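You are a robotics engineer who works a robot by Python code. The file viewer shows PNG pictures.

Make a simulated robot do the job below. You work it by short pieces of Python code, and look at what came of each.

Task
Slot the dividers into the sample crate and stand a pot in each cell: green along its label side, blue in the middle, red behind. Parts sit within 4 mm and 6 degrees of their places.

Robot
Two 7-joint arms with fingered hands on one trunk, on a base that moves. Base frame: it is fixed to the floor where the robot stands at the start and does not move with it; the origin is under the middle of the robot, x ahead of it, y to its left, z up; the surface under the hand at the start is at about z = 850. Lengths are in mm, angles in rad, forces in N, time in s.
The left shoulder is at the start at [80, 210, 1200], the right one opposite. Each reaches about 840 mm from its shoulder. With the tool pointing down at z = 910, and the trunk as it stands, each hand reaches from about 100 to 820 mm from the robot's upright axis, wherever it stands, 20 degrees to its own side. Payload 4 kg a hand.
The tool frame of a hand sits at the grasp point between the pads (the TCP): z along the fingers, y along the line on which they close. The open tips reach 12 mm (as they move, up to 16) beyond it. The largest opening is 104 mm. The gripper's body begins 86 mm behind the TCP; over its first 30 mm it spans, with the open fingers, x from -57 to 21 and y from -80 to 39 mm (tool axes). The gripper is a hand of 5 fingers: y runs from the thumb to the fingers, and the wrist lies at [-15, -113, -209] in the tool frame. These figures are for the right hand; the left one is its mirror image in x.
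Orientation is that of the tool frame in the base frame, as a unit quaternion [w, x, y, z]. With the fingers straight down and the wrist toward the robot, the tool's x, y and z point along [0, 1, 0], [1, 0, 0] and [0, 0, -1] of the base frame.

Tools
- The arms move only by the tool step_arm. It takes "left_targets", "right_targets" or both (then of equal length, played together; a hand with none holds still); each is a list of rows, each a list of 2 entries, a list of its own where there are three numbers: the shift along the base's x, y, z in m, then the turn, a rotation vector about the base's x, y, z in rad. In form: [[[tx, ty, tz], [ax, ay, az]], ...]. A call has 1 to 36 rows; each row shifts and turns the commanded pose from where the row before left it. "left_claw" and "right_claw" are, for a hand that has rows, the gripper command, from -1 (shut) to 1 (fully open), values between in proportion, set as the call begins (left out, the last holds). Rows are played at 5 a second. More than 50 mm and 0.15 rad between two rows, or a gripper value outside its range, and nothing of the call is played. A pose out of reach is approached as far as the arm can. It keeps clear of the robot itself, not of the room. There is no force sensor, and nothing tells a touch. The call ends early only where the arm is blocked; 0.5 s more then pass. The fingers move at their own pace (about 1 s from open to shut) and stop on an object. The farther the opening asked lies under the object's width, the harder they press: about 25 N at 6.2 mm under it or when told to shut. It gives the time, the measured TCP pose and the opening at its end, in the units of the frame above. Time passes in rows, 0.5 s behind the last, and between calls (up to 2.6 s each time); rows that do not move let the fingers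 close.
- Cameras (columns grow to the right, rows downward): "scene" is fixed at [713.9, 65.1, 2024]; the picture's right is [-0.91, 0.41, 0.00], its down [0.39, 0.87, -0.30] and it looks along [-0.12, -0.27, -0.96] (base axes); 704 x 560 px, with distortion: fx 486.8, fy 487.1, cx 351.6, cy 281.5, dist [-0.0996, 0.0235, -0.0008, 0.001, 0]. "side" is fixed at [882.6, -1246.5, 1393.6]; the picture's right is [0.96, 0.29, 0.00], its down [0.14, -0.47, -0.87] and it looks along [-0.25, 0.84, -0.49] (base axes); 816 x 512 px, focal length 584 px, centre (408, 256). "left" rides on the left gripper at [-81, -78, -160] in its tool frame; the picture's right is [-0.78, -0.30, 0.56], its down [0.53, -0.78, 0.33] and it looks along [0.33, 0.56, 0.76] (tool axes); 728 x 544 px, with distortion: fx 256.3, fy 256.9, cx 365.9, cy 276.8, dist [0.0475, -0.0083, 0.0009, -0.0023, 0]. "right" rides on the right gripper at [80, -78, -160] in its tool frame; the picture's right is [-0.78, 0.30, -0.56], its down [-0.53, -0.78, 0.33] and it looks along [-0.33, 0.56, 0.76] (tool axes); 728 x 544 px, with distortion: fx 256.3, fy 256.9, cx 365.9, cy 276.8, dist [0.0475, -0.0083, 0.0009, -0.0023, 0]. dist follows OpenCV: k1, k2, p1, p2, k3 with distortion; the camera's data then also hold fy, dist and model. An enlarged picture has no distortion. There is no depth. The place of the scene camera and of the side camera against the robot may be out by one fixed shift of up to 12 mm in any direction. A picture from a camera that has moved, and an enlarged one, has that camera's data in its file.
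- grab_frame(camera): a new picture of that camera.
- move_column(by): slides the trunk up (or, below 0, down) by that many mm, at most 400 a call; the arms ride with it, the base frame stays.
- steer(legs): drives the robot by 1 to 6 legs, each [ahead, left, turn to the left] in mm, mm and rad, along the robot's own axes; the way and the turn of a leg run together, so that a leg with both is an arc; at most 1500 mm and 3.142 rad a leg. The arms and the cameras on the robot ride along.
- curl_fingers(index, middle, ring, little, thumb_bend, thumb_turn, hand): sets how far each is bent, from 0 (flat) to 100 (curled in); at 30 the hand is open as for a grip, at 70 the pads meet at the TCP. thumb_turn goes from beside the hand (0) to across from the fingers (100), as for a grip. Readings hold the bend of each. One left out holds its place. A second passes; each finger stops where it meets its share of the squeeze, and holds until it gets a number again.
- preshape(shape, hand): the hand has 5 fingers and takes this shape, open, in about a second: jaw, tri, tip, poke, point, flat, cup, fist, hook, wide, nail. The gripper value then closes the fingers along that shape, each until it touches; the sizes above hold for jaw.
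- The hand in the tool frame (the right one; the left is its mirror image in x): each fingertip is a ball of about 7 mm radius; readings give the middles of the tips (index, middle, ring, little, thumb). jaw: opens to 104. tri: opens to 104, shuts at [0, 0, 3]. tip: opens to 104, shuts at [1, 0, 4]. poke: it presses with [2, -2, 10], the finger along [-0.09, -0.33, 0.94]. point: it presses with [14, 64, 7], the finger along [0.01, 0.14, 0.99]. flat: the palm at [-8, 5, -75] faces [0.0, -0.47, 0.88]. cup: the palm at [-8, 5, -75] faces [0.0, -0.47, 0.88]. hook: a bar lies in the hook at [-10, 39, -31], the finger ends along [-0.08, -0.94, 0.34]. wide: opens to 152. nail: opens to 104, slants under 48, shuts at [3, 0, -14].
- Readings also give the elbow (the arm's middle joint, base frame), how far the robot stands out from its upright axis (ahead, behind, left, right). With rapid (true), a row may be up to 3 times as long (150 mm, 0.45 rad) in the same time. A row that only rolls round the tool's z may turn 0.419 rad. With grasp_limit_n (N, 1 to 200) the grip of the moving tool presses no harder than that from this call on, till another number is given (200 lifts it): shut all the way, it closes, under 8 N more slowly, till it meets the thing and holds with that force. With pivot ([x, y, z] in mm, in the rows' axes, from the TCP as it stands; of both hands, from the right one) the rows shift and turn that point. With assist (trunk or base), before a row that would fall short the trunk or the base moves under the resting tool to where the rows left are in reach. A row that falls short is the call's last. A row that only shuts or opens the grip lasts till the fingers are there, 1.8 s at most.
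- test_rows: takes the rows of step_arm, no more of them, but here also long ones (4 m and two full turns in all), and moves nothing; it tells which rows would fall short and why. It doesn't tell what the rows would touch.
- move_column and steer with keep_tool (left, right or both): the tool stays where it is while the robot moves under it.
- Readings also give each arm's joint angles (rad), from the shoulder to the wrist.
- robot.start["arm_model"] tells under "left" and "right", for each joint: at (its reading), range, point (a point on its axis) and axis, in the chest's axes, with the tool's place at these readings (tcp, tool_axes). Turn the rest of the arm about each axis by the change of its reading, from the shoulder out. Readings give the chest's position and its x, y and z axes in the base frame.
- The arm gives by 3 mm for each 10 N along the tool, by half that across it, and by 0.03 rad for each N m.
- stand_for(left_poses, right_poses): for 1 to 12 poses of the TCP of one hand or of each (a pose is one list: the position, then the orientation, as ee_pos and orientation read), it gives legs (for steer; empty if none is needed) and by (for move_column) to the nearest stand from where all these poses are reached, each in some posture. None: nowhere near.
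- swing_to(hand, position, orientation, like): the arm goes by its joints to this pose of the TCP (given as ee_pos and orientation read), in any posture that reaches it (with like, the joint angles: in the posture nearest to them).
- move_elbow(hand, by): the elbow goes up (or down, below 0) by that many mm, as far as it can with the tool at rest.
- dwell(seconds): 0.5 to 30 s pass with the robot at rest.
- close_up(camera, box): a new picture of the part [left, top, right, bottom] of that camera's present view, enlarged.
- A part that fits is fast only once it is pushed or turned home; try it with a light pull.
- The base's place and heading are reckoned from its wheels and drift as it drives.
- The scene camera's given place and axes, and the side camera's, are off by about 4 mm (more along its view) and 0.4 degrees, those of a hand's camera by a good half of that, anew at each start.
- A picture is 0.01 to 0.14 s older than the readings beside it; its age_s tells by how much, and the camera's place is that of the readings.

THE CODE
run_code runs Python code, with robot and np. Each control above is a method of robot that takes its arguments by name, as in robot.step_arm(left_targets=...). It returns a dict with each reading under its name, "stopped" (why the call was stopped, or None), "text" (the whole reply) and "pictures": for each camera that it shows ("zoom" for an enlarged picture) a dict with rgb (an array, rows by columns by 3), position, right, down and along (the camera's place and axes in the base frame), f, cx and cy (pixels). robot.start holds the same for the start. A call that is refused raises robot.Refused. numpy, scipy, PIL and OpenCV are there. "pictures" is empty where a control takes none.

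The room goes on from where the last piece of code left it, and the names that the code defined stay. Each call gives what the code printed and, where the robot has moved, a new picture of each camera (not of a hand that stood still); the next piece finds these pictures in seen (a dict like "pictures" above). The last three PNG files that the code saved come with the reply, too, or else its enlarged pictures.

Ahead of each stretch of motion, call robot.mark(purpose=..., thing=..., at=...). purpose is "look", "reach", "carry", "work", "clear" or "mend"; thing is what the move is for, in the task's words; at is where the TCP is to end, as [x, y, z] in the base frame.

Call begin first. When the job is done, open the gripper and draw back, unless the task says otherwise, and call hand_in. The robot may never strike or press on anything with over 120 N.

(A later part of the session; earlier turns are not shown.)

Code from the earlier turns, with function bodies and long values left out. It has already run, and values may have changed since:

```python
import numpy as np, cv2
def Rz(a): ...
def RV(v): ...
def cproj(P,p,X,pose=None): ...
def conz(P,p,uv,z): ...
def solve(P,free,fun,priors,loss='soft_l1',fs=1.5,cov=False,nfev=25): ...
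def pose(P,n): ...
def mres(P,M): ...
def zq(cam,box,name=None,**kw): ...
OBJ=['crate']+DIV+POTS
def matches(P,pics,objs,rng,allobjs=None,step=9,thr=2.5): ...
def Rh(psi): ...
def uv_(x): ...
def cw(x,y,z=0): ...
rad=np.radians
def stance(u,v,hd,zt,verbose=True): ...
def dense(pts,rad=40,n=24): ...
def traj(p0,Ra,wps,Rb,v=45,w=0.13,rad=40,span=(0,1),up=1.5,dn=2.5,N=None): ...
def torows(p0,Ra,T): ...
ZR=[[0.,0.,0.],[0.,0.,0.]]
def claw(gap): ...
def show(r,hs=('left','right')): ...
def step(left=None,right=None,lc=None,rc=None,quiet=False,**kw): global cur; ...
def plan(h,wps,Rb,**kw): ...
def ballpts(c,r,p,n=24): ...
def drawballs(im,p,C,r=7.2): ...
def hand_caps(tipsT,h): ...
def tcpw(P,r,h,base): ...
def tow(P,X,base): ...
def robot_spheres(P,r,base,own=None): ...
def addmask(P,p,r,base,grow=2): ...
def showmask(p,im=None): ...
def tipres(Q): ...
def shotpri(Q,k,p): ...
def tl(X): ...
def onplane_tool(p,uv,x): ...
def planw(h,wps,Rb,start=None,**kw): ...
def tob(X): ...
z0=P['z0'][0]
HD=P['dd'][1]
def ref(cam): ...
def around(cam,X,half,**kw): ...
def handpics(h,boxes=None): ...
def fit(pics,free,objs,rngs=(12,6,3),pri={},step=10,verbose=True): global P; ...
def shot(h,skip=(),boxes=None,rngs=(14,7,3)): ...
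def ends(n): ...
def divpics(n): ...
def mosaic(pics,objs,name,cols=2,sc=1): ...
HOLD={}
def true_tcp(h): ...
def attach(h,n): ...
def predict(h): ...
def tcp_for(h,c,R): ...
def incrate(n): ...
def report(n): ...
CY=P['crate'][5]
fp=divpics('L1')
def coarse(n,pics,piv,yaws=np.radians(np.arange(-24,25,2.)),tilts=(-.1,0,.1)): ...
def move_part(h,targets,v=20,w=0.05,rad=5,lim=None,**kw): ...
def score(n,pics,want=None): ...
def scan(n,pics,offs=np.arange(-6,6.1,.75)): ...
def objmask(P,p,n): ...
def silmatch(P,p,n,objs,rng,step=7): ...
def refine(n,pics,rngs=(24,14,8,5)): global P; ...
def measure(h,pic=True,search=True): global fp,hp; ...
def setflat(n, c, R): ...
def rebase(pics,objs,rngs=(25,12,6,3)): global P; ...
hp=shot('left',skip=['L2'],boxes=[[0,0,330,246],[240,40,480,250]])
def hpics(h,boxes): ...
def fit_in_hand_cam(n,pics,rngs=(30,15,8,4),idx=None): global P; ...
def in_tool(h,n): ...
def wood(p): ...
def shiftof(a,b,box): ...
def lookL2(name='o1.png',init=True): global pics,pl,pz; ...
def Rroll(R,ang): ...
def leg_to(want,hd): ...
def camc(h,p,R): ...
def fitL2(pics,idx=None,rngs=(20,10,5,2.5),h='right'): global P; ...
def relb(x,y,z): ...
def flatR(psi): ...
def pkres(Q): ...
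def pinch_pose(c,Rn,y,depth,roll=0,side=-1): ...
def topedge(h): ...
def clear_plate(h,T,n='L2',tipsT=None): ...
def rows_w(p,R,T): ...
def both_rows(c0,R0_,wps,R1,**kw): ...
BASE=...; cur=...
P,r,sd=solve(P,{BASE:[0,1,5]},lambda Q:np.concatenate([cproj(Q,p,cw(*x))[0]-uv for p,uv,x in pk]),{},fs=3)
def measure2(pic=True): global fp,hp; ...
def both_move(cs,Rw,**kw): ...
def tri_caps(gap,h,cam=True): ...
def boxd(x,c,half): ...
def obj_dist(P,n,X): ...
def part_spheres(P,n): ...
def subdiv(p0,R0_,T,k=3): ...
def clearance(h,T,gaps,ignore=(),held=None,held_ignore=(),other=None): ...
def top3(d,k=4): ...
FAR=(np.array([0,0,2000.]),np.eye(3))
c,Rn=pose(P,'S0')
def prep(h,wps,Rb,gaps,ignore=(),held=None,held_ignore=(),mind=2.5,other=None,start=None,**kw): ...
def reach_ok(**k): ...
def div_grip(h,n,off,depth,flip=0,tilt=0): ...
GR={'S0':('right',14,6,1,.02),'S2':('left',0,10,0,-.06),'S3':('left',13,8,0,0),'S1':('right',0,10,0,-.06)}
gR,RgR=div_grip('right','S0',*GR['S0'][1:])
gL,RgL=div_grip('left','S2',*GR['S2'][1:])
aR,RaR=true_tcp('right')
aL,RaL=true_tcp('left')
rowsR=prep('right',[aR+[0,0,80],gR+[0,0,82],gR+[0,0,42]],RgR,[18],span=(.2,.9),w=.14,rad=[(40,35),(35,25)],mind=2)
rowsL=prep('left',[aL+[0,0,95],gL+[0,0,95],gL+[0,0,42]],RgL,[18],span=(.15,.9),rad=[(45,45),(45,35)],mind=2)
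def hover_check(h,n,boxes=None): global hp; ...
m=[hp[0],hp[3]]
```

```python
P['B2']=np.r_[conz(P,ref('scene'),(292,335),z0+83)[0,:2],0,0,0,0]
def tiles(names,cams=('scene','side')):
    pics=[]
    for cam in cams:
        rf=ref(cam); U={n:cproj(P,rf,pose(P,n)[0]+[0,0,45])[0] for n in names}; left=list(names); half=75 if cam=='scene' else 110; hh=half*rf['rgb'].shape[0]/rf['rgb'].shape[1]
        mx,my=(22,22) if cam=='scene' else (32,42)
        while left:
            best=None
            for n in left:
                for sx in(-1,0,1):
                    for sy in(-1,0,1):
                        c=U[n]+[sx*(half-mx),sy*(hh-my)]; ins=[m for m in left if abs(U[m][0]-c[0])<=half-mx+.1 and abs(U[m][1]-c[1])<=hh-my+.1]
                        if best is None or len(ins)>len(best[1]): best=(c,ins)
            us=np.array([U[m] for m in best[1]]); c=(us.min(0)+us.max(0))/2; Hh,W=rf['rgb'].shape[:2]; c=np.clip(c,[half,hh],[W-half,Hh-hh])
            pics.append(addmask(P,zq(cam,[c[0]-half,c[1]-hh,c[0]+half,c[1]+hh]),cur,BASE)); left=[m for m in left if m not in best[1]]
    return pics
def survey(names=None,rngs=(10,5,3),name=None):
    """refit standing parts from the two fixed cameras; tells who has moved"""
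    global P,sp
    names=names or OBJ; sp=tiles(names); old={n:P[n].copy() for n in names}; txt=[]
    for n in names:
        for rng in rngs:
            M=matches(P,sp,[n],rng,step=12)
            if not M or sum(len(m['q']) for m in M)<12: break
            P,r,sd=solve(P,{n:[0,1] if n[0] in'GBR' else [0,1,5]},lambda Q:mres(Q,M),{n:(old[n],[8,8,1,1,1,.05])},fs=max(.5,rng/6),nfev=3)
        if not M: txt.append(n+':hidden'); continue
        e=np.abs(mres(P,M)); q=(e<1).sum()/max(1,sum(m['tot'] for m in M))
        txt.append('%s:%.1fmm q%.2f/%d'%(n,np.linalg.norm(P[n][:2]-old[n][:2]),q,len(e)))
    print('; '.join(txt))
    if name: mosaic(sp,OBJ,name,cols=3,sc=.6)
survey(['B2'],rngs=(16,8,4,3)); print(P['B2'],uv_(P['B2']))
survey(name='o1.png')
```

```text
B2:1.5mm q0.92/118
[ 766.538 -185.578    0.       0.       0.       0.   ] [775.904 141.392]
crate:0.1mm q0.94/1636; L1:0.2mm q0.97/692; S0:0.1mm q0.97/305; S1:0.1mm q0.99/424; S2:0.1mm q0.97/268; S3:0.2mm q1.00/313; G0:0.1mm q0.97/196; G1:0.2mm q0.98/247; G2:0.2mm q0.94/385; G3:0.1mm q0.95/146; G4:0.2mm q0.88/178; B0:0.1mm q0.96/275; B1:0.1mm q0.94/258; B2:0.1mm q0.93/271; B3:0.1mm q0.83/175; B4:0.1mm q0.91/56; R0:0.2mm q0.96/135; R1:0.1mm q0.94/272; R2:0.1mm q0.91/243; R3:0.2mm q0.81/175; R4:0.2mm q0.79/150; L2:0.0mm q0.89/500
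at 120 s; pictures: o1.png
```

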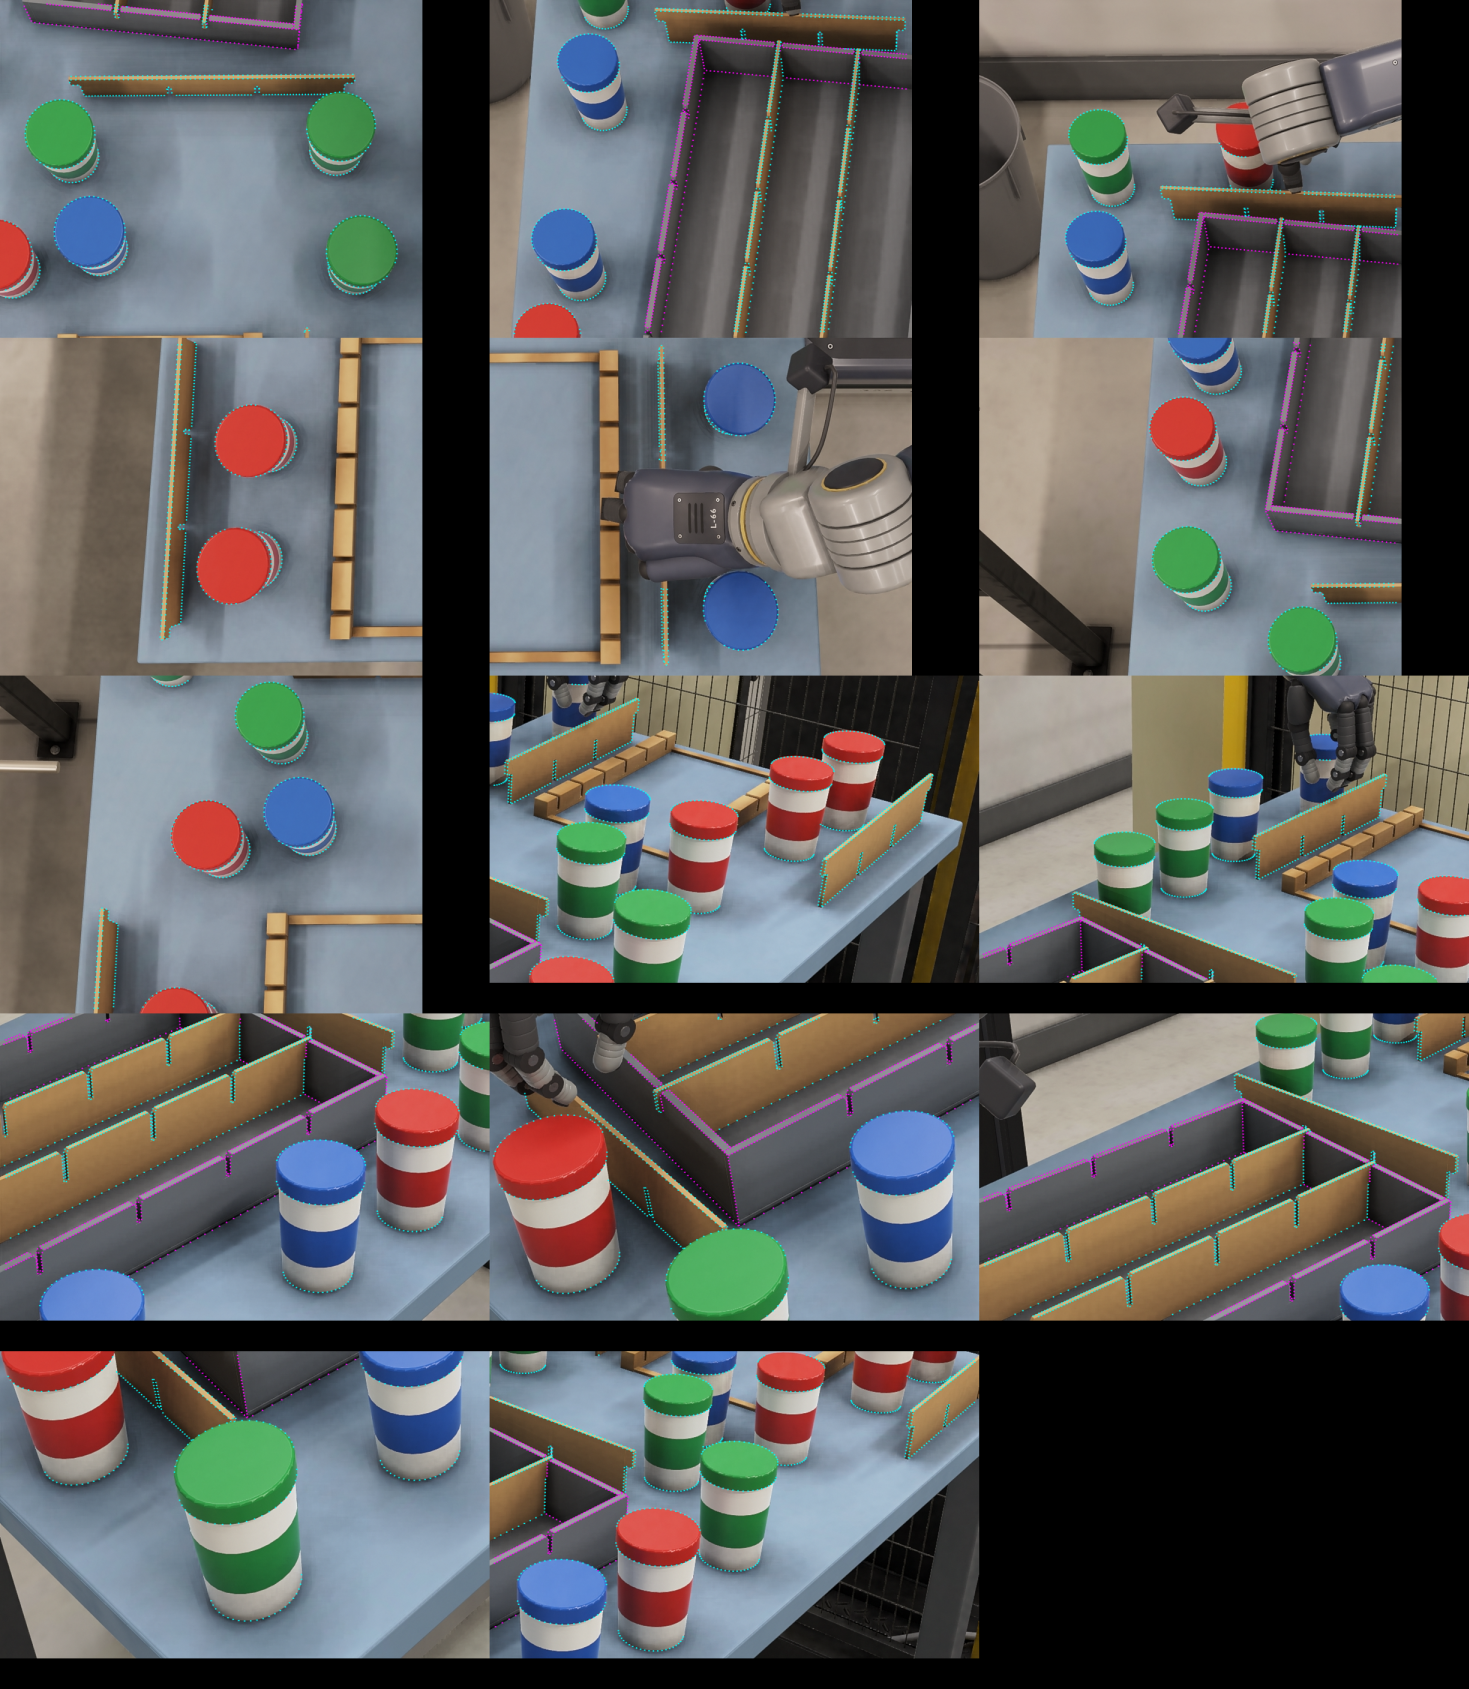

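```python
gR,RgR=div_grip('right','S0',*GR['S0'][1:])
rows=prep('right',[gR+[0,0,20],gR],RgR,[12],v=14,rad=10,span=(0,.5),dn=3,mind=2)
step(right=rows,rc=claw(12))
hover_check('right','S0'); a,Ra=true_tcp('right'); print(top3(clearance('right',[(a,Ra)],[12])))
pz=hpics('right',[[300,260,440,400]]); mosaic([hp[3],pz[0]],OBJ,'o1.png',sc=.75)
```

```text
right 5 rows; clearance {'hand-S0': 2.7, 'hand-crate': 4.0, 'hand-L1': 4.7, 'hand-R0': 6.2}
t 121.7 stopped None
  right [ 441.3 -727.2  897.2] psi -116.71 z axis [ 0.008  0.017 -1.   ] gap 13.1 elbow [176.4, -597.1, 1128.6] q [ 1.16  0.8  -1.56  1.41  0.21 -1.68  1.91]
inliers {'other/right': '473/502', 'crate/right': '235/294'}
shot sh32 true-read [ 1.628 -0.216 -1.669] [-0.002  0.     0.   ]
S0 top middle in tool [11.861 -2.403 -5.4  ] long [-1.     0.003 -0.001]
{'hand-S0': 1.5, 'hand-R0': 3.9, 'hand-L1': 4.5, 'hand-crate': 5.1}
at 122 s; pictures: scene, right, side, o1.png
```

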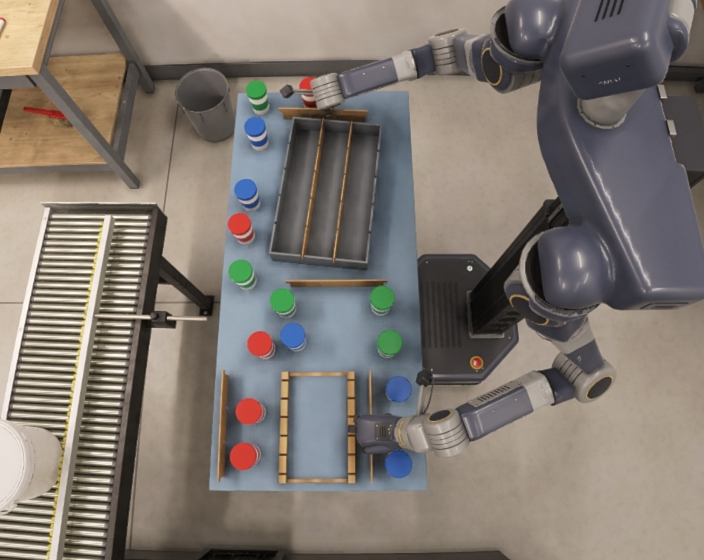

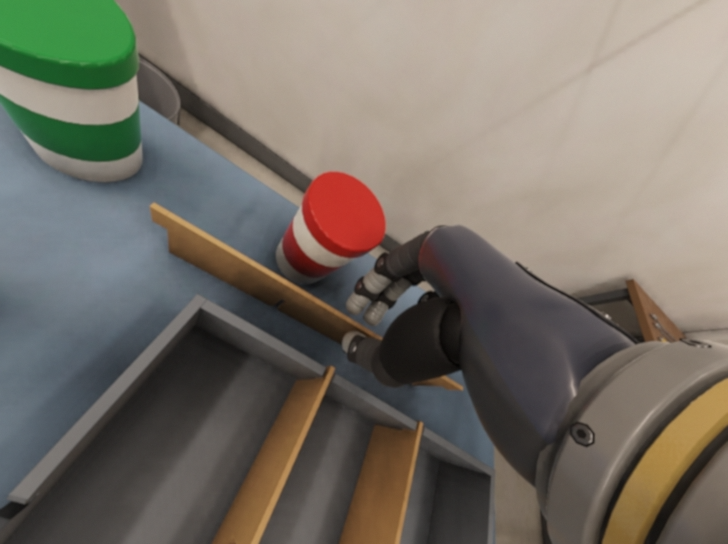

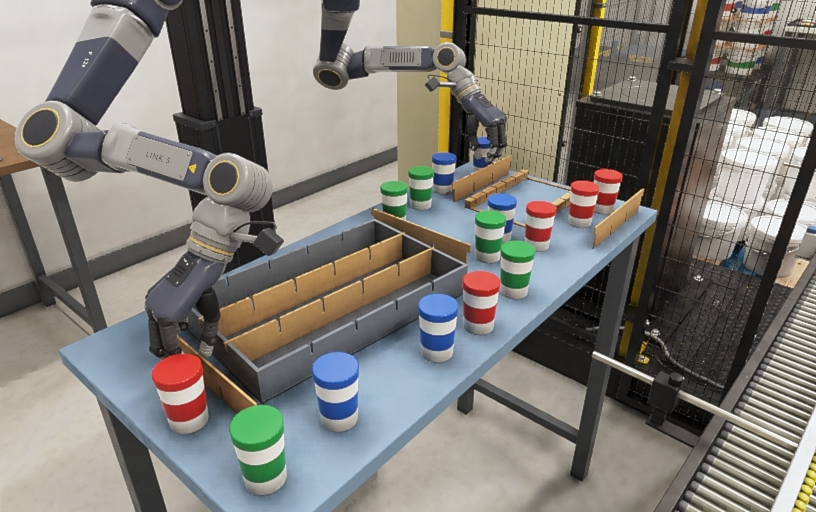

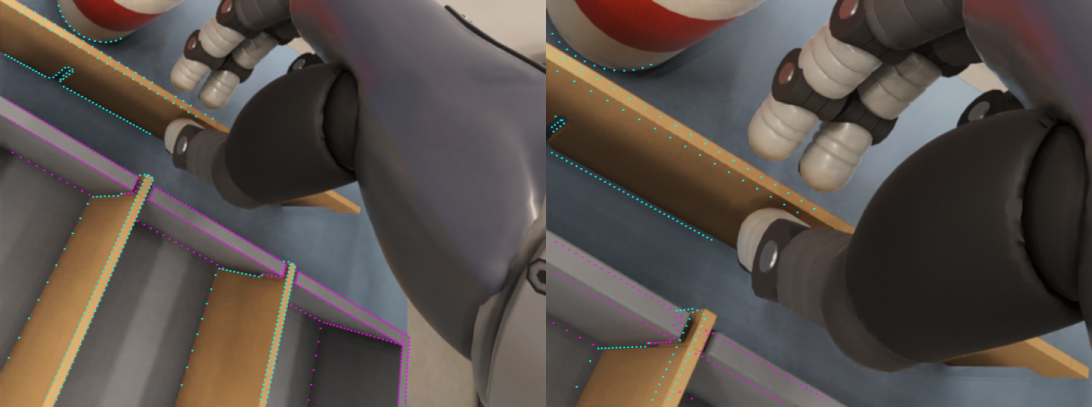

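```python
def grab_div(h,n,lim=6):
    step(**{h:[ZR,ZR]},**{h[0]+'c':-1},grasp_limit_n=lim)
    attach_now(h,n); measure(h,search=False,pic=False)
def attach_now(h,n):
    a,Ra=tcpw(P,cur,h,BASE); c,R=pose(P,n); HOLD[h]=(n,Ra.T@(c-a),Ra.T@R)
def measure(h,pic=True,search=False):
    global hp,fp
    n=HOLD[h][0]; predict(h); hp=shot(h,skip=[n]); predict(h); fp=divpics(n)
    if search: print('coarse %.2f'%coarse(n,hp+fp,true_tcp(h)[0]))
    refine(n,hp+fp); report(n); attach(h,n); print('yaw in hand %.1f'%np.degrees(np.arctan(-HOLD[h][2][1,1]/HOLD[h][2][0,1])),'tips',np.array(cur[h+'_fingertips'])[[0,1,4]].tolist())
    if pic: mosaic([fp[2],fp[3],hp[0],hp[2]],[m for m in OBJ if m=='crate' or m[0] in 'LS'],'o1.png',sc=.75)
def slotR(n):
    """upright, across the crate, the nearer of the two ways"""
    R=pose(P,n)[1]; return max((Rz(CY+s*np.pi/2) for s in(-1,1)),key=lambda Q:np.trace(Q.T@R))
def carry_div(h,y,Rw,lift=82,hover=63.5,via=None,**kw):
    n=HOLD[h][0]; a,Ra=true_tcp(h); pt,Rt=tcp_for(h,cw(0,y,hover),Rw); top=a[2]+lift
    k=dict(v=34,w=0.1,rad=[(20,30),(30,14)],span=(.3,.88),up=2.5,dn=3); k.update(kw)
    wps=[np.r_[a[:2],top]]+(via or [])+[np.r_[pt[:2],top],pt]
    rows=prep(h,wps,Rt,[3],held=HOLD[h],held_ignore=['table'],mind=3,**k); reach_ok(**{h:rows})
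    robot.mark(purpose='carry',thing='short divider',at=tob(tcp_for(h,cw(0,y,5),Rw)[0]))
    step(**{h:rows}); measure(h,search=True)
grab_div('right','S0')
RW=slotR('S0'); carry_div('right',-117,RW)
```

```text
t 123.0 stopped None
  right [ 441.4 -727.4  897.3] psi -116.71 z axis [ 0.008  0.017 -1.   ] gap 1.0 elbow [176.4, -597.1, 1128.6] q [ 1.16  0.8  -1.56  1.41  0.21 -1.68  1.91]
inliers {'other/right': '277/318', 'crate/right': '237/294'}
shot sh33 true-read [ 1.591 -0.243 -1.665] [-0.003  0.001 -0.   ]
inliers {'S0/right': '251/258', 'S0/scene': '181/194', 'S0/side': '172/177'}
S0 in crate: centre [  42.977 -236.283    0.285] | bottom corners [ 159.175 -232.212    0.645] [ -73.22  -240.355   -0.075] | ear tips under [ 162.986 -234.801   33.958] [ -77.047 -243.211   33.215] | up [-0.    -0.081  0.997]
in hand [11.804 -1.937 43.825] top [11.579  1.334 -5.478] up [-0.005  0.066 -0.998]
yaw in hand -1.3 tips [[9.6, 6.9, 4.1], [-9.2, 6.8, 4.1], [-0.4, -6.9, 2.1]]
right 10 rows; clearance {'hand-R0': 4.2, 'hand-L1': 7.9, 'hand-crate': 8.9, 'part-L1': 9.0}
t 125.4 stopped None
  right [ 465.6 -599.6  960.4] psi -118.74 z axis [-0.031 -0.056 -0.998] gap 0.0 elbow [272.2, -649.5, 1223.5] q [ 0.82  1.16 -1.87  1.68  0.76 -1.96  2.6 ]
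inliers {'crate/right': '306/366', 'other/right': '517/586'}
shot sh34 true-read [ 1.636  0.977 -0.528] [-0.001  0.001 -0.001]
coarse 0.34
inliers {'S0/right': '243/264', 'S0/scene': '76/102', 'S0/side': '142/404'}
S0 in crate: centre [   1.03  -116.489   62.549] | bottom corners [ 117.293 -115.374   62.183] [-115.233 -117.605   62.914] | ear tips under [ 121.225 -115.927   95.578] [-118.943 -118.232   96.333] | up [ 0.003 -0.018  1.   ]
in hand [13.332 -1.979 45.722] top [13.454  2.143 -3.518] up [ 0.002  0.083 -0.997]
yaw in hand -0.7 tips [[9.6, 6.9, 4.1], [-9.2, 6.8, 4.1], [-0.4, -6.9, 2.1]]
at 125 s; pictures: scene, right, side, o1.png
```

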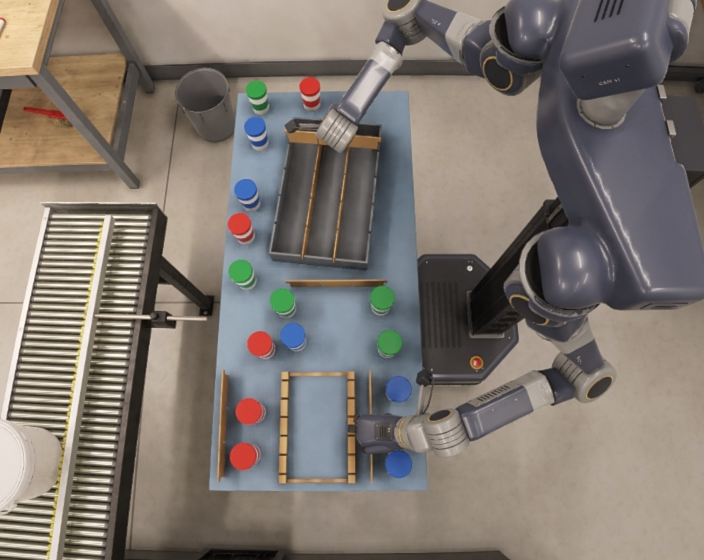

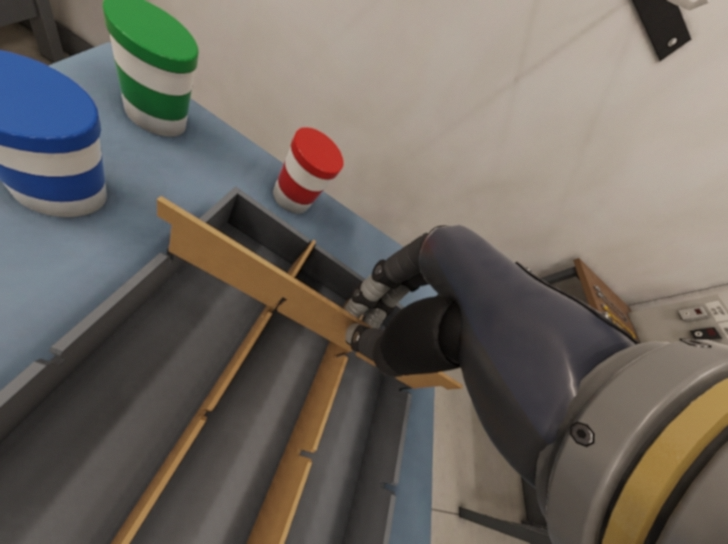

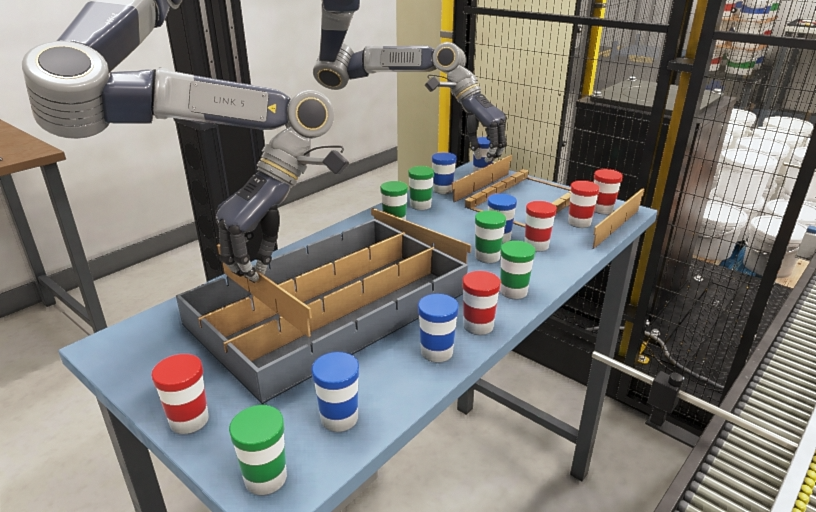

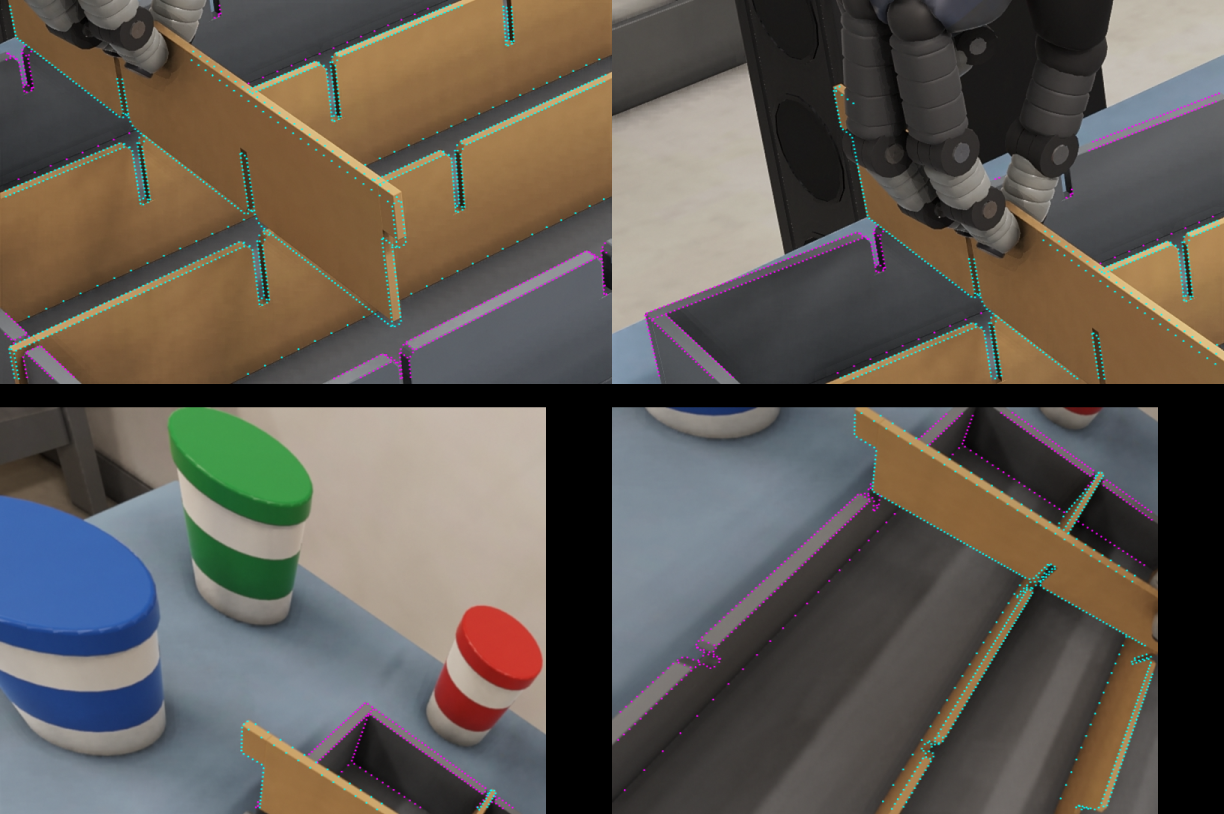

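```python
print([p['age_s'] for p in hp+fp]); keep=P['S0'].copy()
fit(fp,{'S0':None},['S0'],rngs=(6,4,2.5),step=7); report('S0'); F1=P['S0'].copy()
fit(hp,{'S0':None},['S0'],rngs=(6,4,2.5),step=7); report('S0')
P['S0']=F1; fit(hp+fp,{'S0':None},['S0'],rngs=(4,2.5),step=7); report('S0')
print(robot.test_rows(right_targets=[[[0,0,-.03],[0,0,0]]]*2)['text'][:100])
mosaic([fp[2],fp[3],fp[0],fp[1]],['crate','S0','L1','L2'],'o1.png',sc=.85)
```

```text
[0.024, 0.024, 0.024, 0.024, 0.053, 0.053, 0.047, 0.047]
inliers {'S0/scene': '87/96', 'S0/side': '374/399'}
S0 in crate: centre [   0.455 -116.352   63.301] | bottom corners [ 116.714 -114.894   63.773] [-115.804 -117.81    62.829] | ear tips under [ 120.399 -114.812   97.2  ] [-119.761 -117.824   96.225] | up [-0.004  0.001  1.   ]
inliers {'S0/right': '257/265'}
S0 in crate: centre [   0.69  -116.249   63.235] | bottom corners [ 116.946 -114.671   63.936] [-115.567 -117.826   62.534] | ear tips under [ 120.571 -115.026   97.368] [-119.583 -118.285   95.92 ] | up [-0.006 -0.012  1.   ]
inliers {'S0/right': '251/263', 'S0/scene': '90/90', 'S0/side': '338/399'}
S0 in crate: centre [   0.592 -116.278   63.441] | bottom corners [ 116.849 -114.771   64.163] [-115.666 -117.785   62.719] | ear tips under [ 120.465 -114.949   97.598] [-119.691 -118.062   96.106] | up [-0.006 -0.007  1.   ]
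every row is in reach
right fingertips at the last pose, as now bent (base frame): [[470.0, -609.0,
at 125 s; pictures: scene, side, o1.png
```

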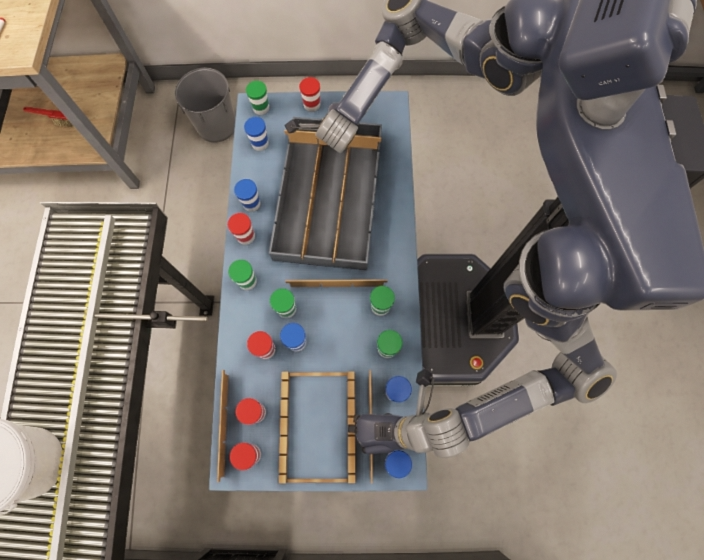

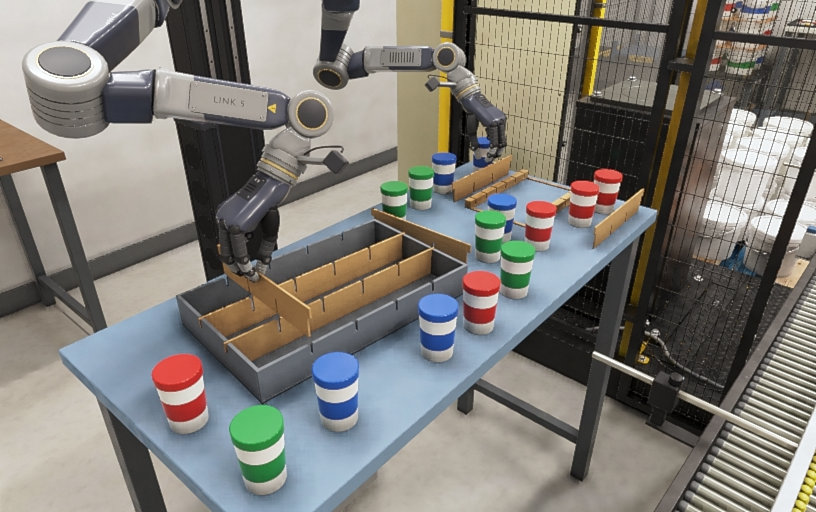

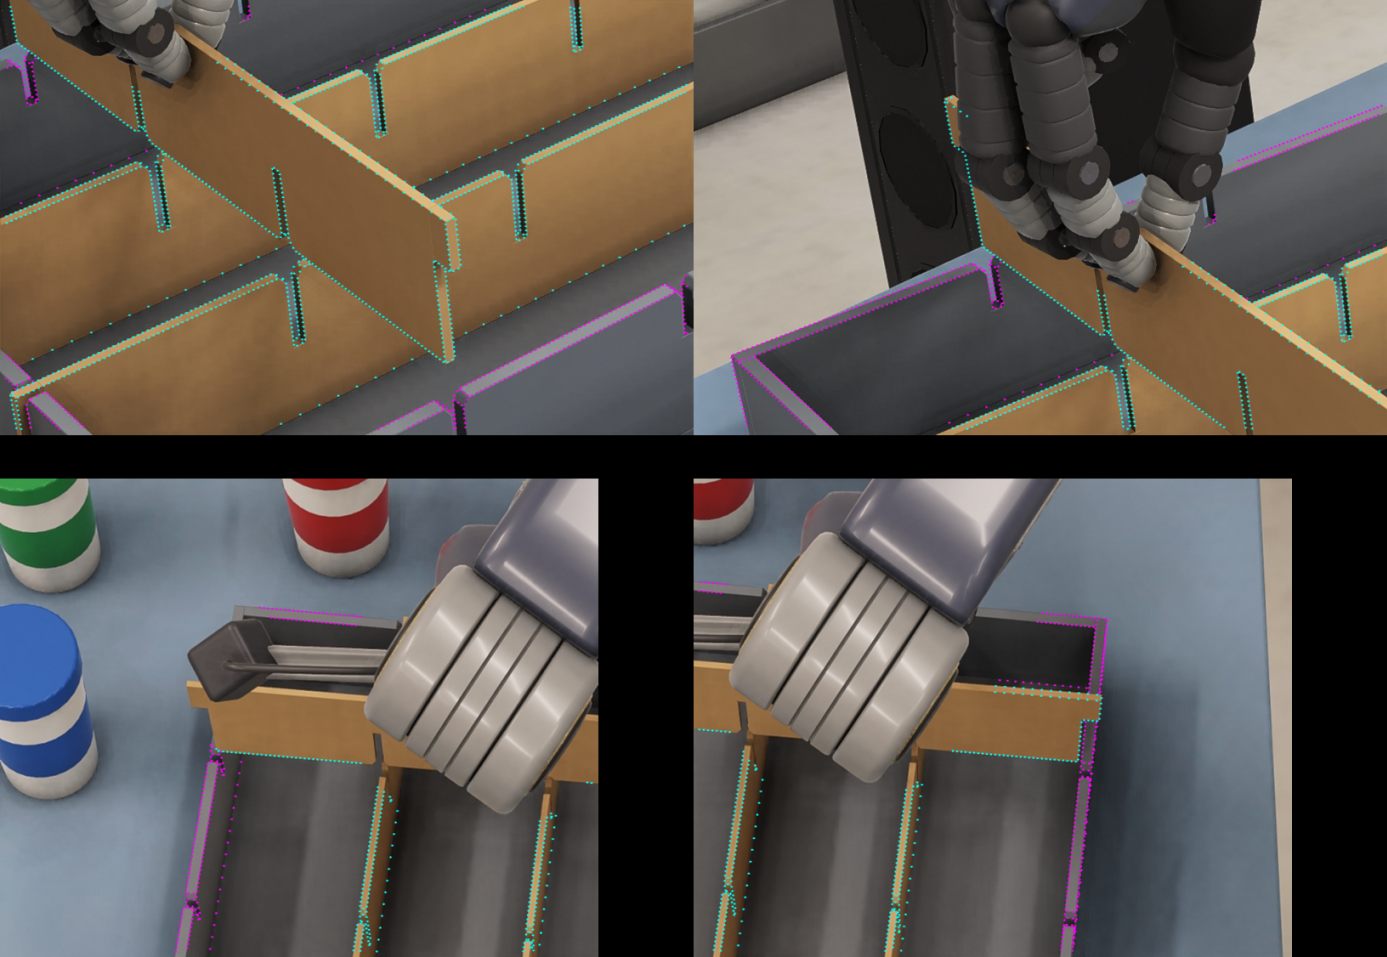

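```python
def refine(n,pics,rngs=(24,14,8,5)):
    global P
    occ=[m for m in OBJ if m=='crate' or m[0] in 'LS']
    for rng in rngs:
        M=[m for m in (silmatch(P,p,n,OBJ if rng==rngs[-1] else occ,rng) for p in pics) if m]
        P,r,sd=solve(P,{n:None},lambda Q:mres(Q,M),{},fs=rng/4,nfev=4)
    fit(pics,{n:None},[n],rngs=(6,5,4,2.5),step=7)
attach('right','S0')
move_part('right',[(0,-117.1,60),(0,-117.1,33),RW],v=9,w=0.02,rad=2,span=(0,.2),up=2)
measure('right')
```

```text
in hand [12.898 -2.141 44.817] top [12.566  1.435 -4.465] up [-0.007  0.072 -0.997]
t 126.9 stopped None
  right [ 466.4 -598.2  930.4] psi -119.20 z axis [-0.038 -0.05  -0.998] gap 0.0 elbow [274.1, -642.6, 1206.1] q [ 0.81  1.1  -1.9   1.6   0.72 -1.91  2.6 ]
inliers {'crate/right': '328/382', 'other/right': '455/505'}
shot sh35 true-read [ 1.67   0.371 -1.605] [-0.001  0.    -0.   ]
inliers {'S0/right': '233/243', 'S0/scene': '77/96', 'S0/side': '103/310'}
S0 in crate: centre [   0.402 -116.014   31.101] | bottom corners [ 116.656 -116.093   29.214] [-115.852 -115.936   32.989] | ear tips under [ 121.019 -116.641   62.555] [-119.13  -116.479   66.454] | up [ 0.016 -0.016  1.   ]
in hand [12.737 -1.37  46.031] top [13.117  2.573 -3.223] up [ 0.008  0.08  -0.997]
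yaw in hand -0.8 tips [[9.6, 6.9, 4.1], [-9.2, 6.8, 4.1], [-0.4, -6.9, 2.1]]
at 127 s; pictures: scene, right, side, o1.png
```

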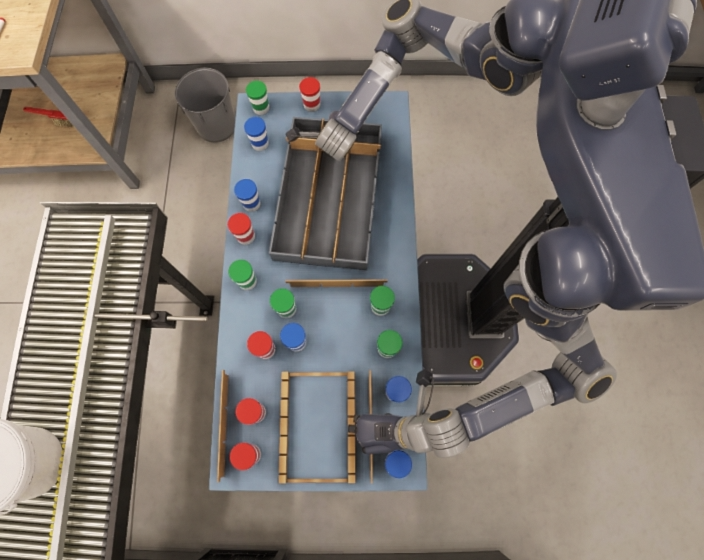

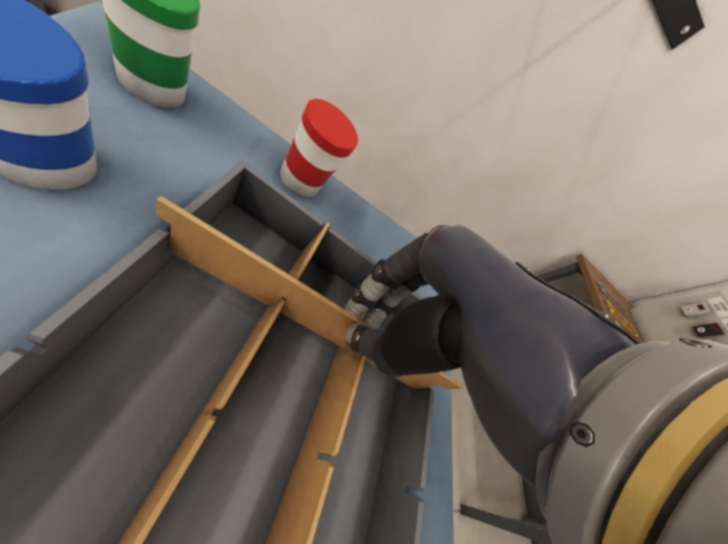

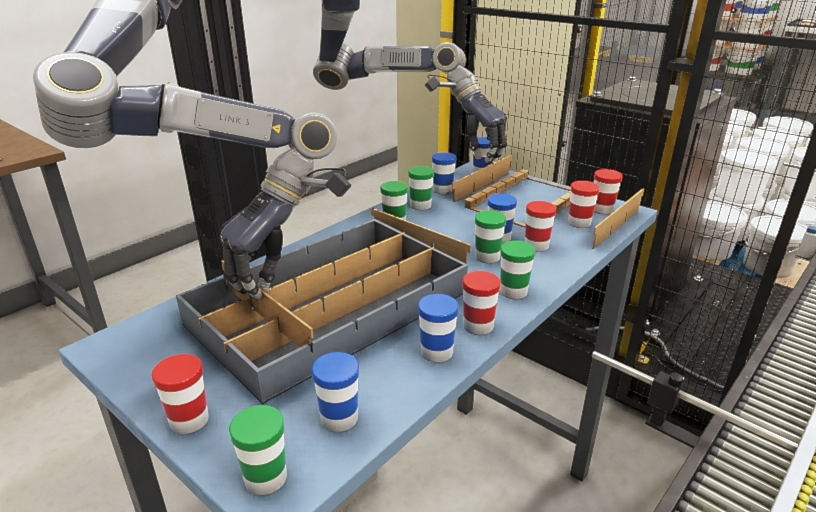

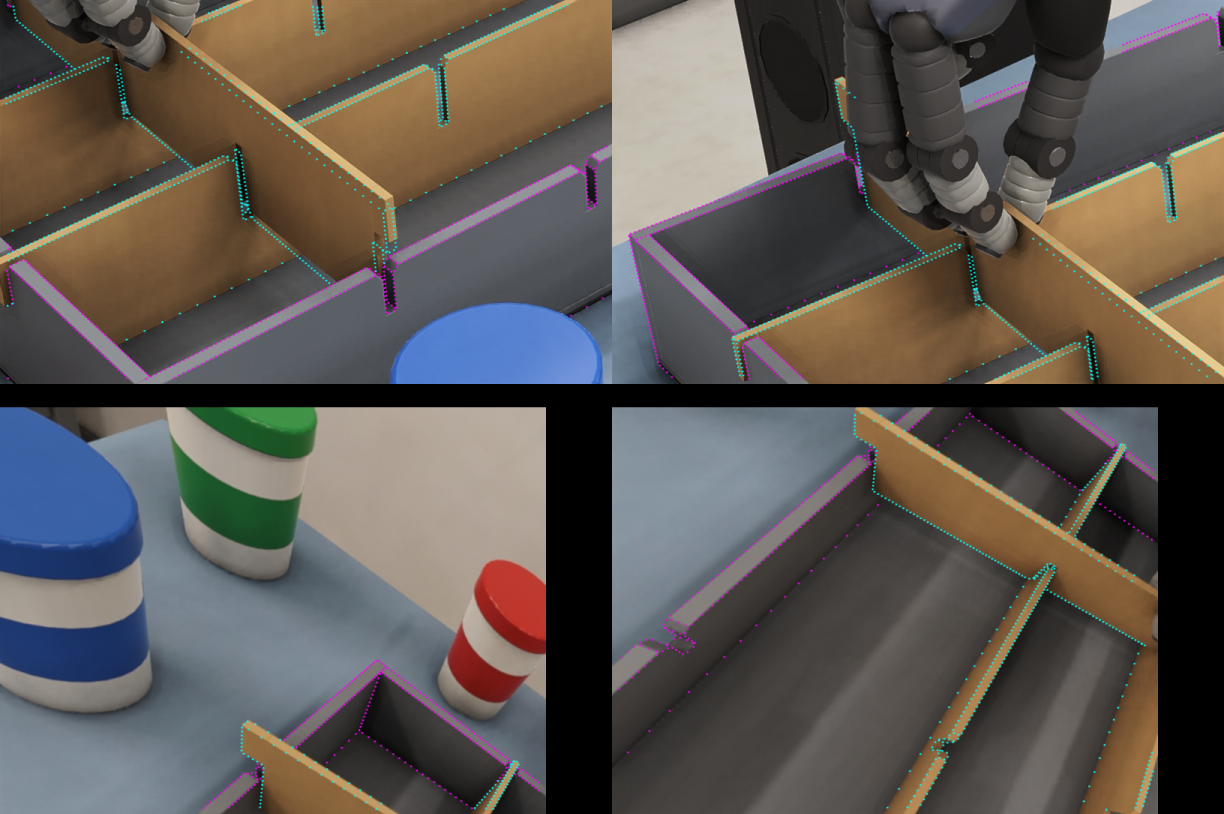

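```python
import inspect
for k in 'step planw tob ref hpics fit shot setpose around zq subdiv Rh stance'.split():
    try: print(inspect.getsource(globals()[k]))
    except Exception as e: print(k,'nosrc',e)
print(HOLD.keys(), GR, RW)
show(cur)
fp=divpics('S0'); fit(fp,{'S0':None},['S0'],rngs=(6,4,2.5),step=7); report('S0')
hp=shot('right',skip=['S0']); fit(hp+fp,{'S0':None},['S0'],rngs=(6,4,2.5),step=7); report('S0')
mosaic([fp[0],fp[1],fp[2],fp[3],hp[0],hp[2]],[m for m in OBJ if m=='crate' or m[0] in 'LS'],'o1.png',sc=.75)
```

```text
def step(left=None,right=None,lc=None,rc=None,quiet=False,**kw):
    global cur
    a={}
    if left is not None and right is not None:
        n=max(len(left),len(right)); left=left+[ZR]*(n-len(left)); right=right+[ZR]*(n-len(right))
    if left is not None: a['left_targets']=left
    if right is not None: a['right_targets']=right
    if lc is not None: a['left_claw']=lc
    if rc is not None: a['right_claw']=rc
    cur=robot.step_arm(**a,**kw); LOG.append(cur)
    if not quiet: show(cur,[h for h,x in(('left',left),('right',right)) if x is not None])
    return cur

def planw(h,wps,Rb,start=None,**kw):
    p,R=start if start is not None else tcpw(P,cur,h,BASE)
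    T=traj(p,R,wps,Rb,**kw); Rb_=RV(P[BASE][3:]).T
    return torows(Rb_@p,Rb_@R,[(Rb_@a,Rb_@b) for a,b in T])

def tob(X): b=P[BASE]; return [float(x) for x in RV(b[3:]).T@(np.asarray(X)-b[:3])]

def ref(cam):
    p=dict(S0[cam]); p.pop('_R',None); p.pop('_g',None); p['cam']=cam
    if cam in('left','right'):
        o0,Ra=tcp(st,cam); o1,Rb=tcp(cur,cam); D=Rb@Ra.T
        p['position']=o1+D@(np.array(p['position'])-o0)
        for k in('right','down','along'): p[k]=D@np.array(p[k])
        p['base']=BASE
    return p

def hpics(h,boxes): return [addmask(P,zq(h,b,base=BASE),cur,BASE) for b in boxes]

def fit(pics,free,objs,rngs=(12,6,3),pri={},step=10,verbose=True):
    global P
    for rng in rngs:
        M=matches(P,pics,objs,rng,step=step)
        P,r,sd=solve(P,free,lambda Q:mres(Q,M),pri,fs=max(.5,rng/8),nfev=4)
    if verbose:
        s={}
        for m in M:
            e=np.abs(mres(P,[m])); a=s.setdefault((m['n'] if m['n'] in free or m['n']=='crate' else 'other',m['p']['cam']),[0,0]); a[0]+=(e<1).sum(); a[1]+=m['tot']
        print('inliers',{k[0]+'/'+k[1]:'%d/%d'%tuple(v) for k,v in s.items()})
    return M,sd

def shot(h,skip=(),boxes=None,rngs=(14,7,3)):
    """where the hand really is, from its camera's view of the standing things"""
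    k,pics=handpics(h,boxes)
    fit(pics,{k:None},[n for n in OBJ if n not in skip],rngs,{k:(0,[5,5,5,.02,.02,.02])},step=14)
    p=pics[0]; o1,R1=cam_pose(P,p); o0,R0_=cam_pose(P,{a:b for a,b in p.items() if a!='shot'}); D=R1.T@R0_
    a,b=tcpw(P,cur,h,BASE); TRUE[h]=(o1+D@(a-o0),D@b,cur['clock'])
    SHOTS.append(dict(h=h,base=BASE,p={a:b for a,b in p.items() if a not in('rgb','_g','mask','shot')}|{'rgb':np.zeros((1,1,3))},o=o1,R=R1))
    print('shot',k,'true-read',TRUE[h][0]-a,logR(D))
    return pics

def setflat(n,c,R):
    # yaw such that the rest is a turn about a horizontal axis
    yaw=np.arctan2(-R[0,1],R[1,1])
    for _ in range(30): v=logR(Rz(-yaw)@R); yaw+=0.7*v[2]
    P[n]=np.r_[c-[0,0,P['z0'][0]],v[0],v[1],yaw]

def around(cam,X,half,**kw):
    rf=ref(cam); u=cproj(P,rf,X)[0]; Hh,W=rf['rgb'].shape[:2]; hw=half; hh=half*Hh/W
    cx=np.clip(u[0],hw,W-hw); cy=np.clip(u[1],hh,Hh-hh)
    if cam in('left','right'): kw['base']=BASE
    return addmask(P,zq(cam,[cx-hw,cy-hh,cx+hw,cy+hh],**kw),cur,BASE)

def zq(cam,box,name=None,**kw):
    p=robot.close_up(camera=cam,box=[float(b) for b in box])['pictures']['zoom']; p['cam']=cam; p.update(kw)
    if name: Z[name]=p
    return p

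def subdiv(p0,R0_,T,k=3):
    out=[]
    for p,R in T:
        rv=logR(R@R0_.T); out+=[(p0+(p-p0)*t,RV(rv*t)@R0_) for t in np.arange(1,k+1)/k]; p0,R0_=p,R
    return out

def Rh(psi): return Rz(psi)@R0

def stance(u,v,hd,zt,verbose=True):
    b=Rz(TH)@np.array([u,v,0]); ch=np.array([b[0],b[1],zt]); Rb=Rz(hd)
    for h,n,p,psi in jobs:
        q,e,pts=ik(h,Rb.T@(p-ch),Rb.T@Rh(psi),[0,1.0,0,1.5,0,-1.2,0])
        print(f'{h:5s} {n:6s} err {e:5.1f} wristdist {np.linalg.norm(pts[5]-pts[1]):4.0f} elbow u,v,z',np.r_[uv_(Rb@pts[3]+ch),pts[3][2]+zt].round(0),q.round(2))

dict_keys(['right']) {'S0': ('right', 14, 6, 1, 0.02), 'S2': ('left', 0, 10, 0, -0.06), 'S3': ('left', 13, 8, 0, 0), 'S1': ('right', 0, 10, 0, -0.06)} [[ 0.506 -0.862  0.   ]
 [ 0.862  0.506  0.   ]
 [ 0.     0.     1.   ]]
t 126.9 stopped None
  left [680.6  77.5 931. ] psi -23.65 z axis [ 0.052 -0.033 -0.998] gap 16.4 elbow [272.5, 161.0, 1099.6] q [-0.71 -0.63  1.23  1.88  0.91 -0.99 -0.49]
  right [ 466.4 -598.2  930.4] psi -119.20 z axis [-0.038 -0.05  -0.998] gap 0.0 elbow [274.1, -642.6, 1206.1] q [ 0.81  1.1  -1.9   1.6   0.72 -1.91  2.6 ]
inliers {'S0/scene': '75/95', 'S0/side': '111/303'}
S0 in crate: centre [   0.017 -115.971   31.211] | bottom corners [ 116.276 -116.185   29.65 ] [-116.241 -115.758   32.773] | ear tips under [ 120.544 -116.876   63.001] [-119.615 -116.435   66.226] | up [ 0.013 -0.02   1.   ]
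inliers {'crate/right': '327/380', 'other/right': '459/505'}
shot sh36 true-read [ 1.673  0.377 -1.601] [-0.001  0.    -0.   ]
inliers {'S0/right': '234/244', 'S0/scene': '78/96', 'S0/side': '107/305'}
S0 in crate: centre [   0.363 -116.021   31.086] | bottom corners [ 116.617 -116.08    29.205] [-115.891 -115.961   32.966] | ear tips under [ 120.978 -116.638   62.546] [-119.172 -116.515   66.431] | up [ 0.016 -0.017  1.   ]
at 127 s; pictures: o1.png
```

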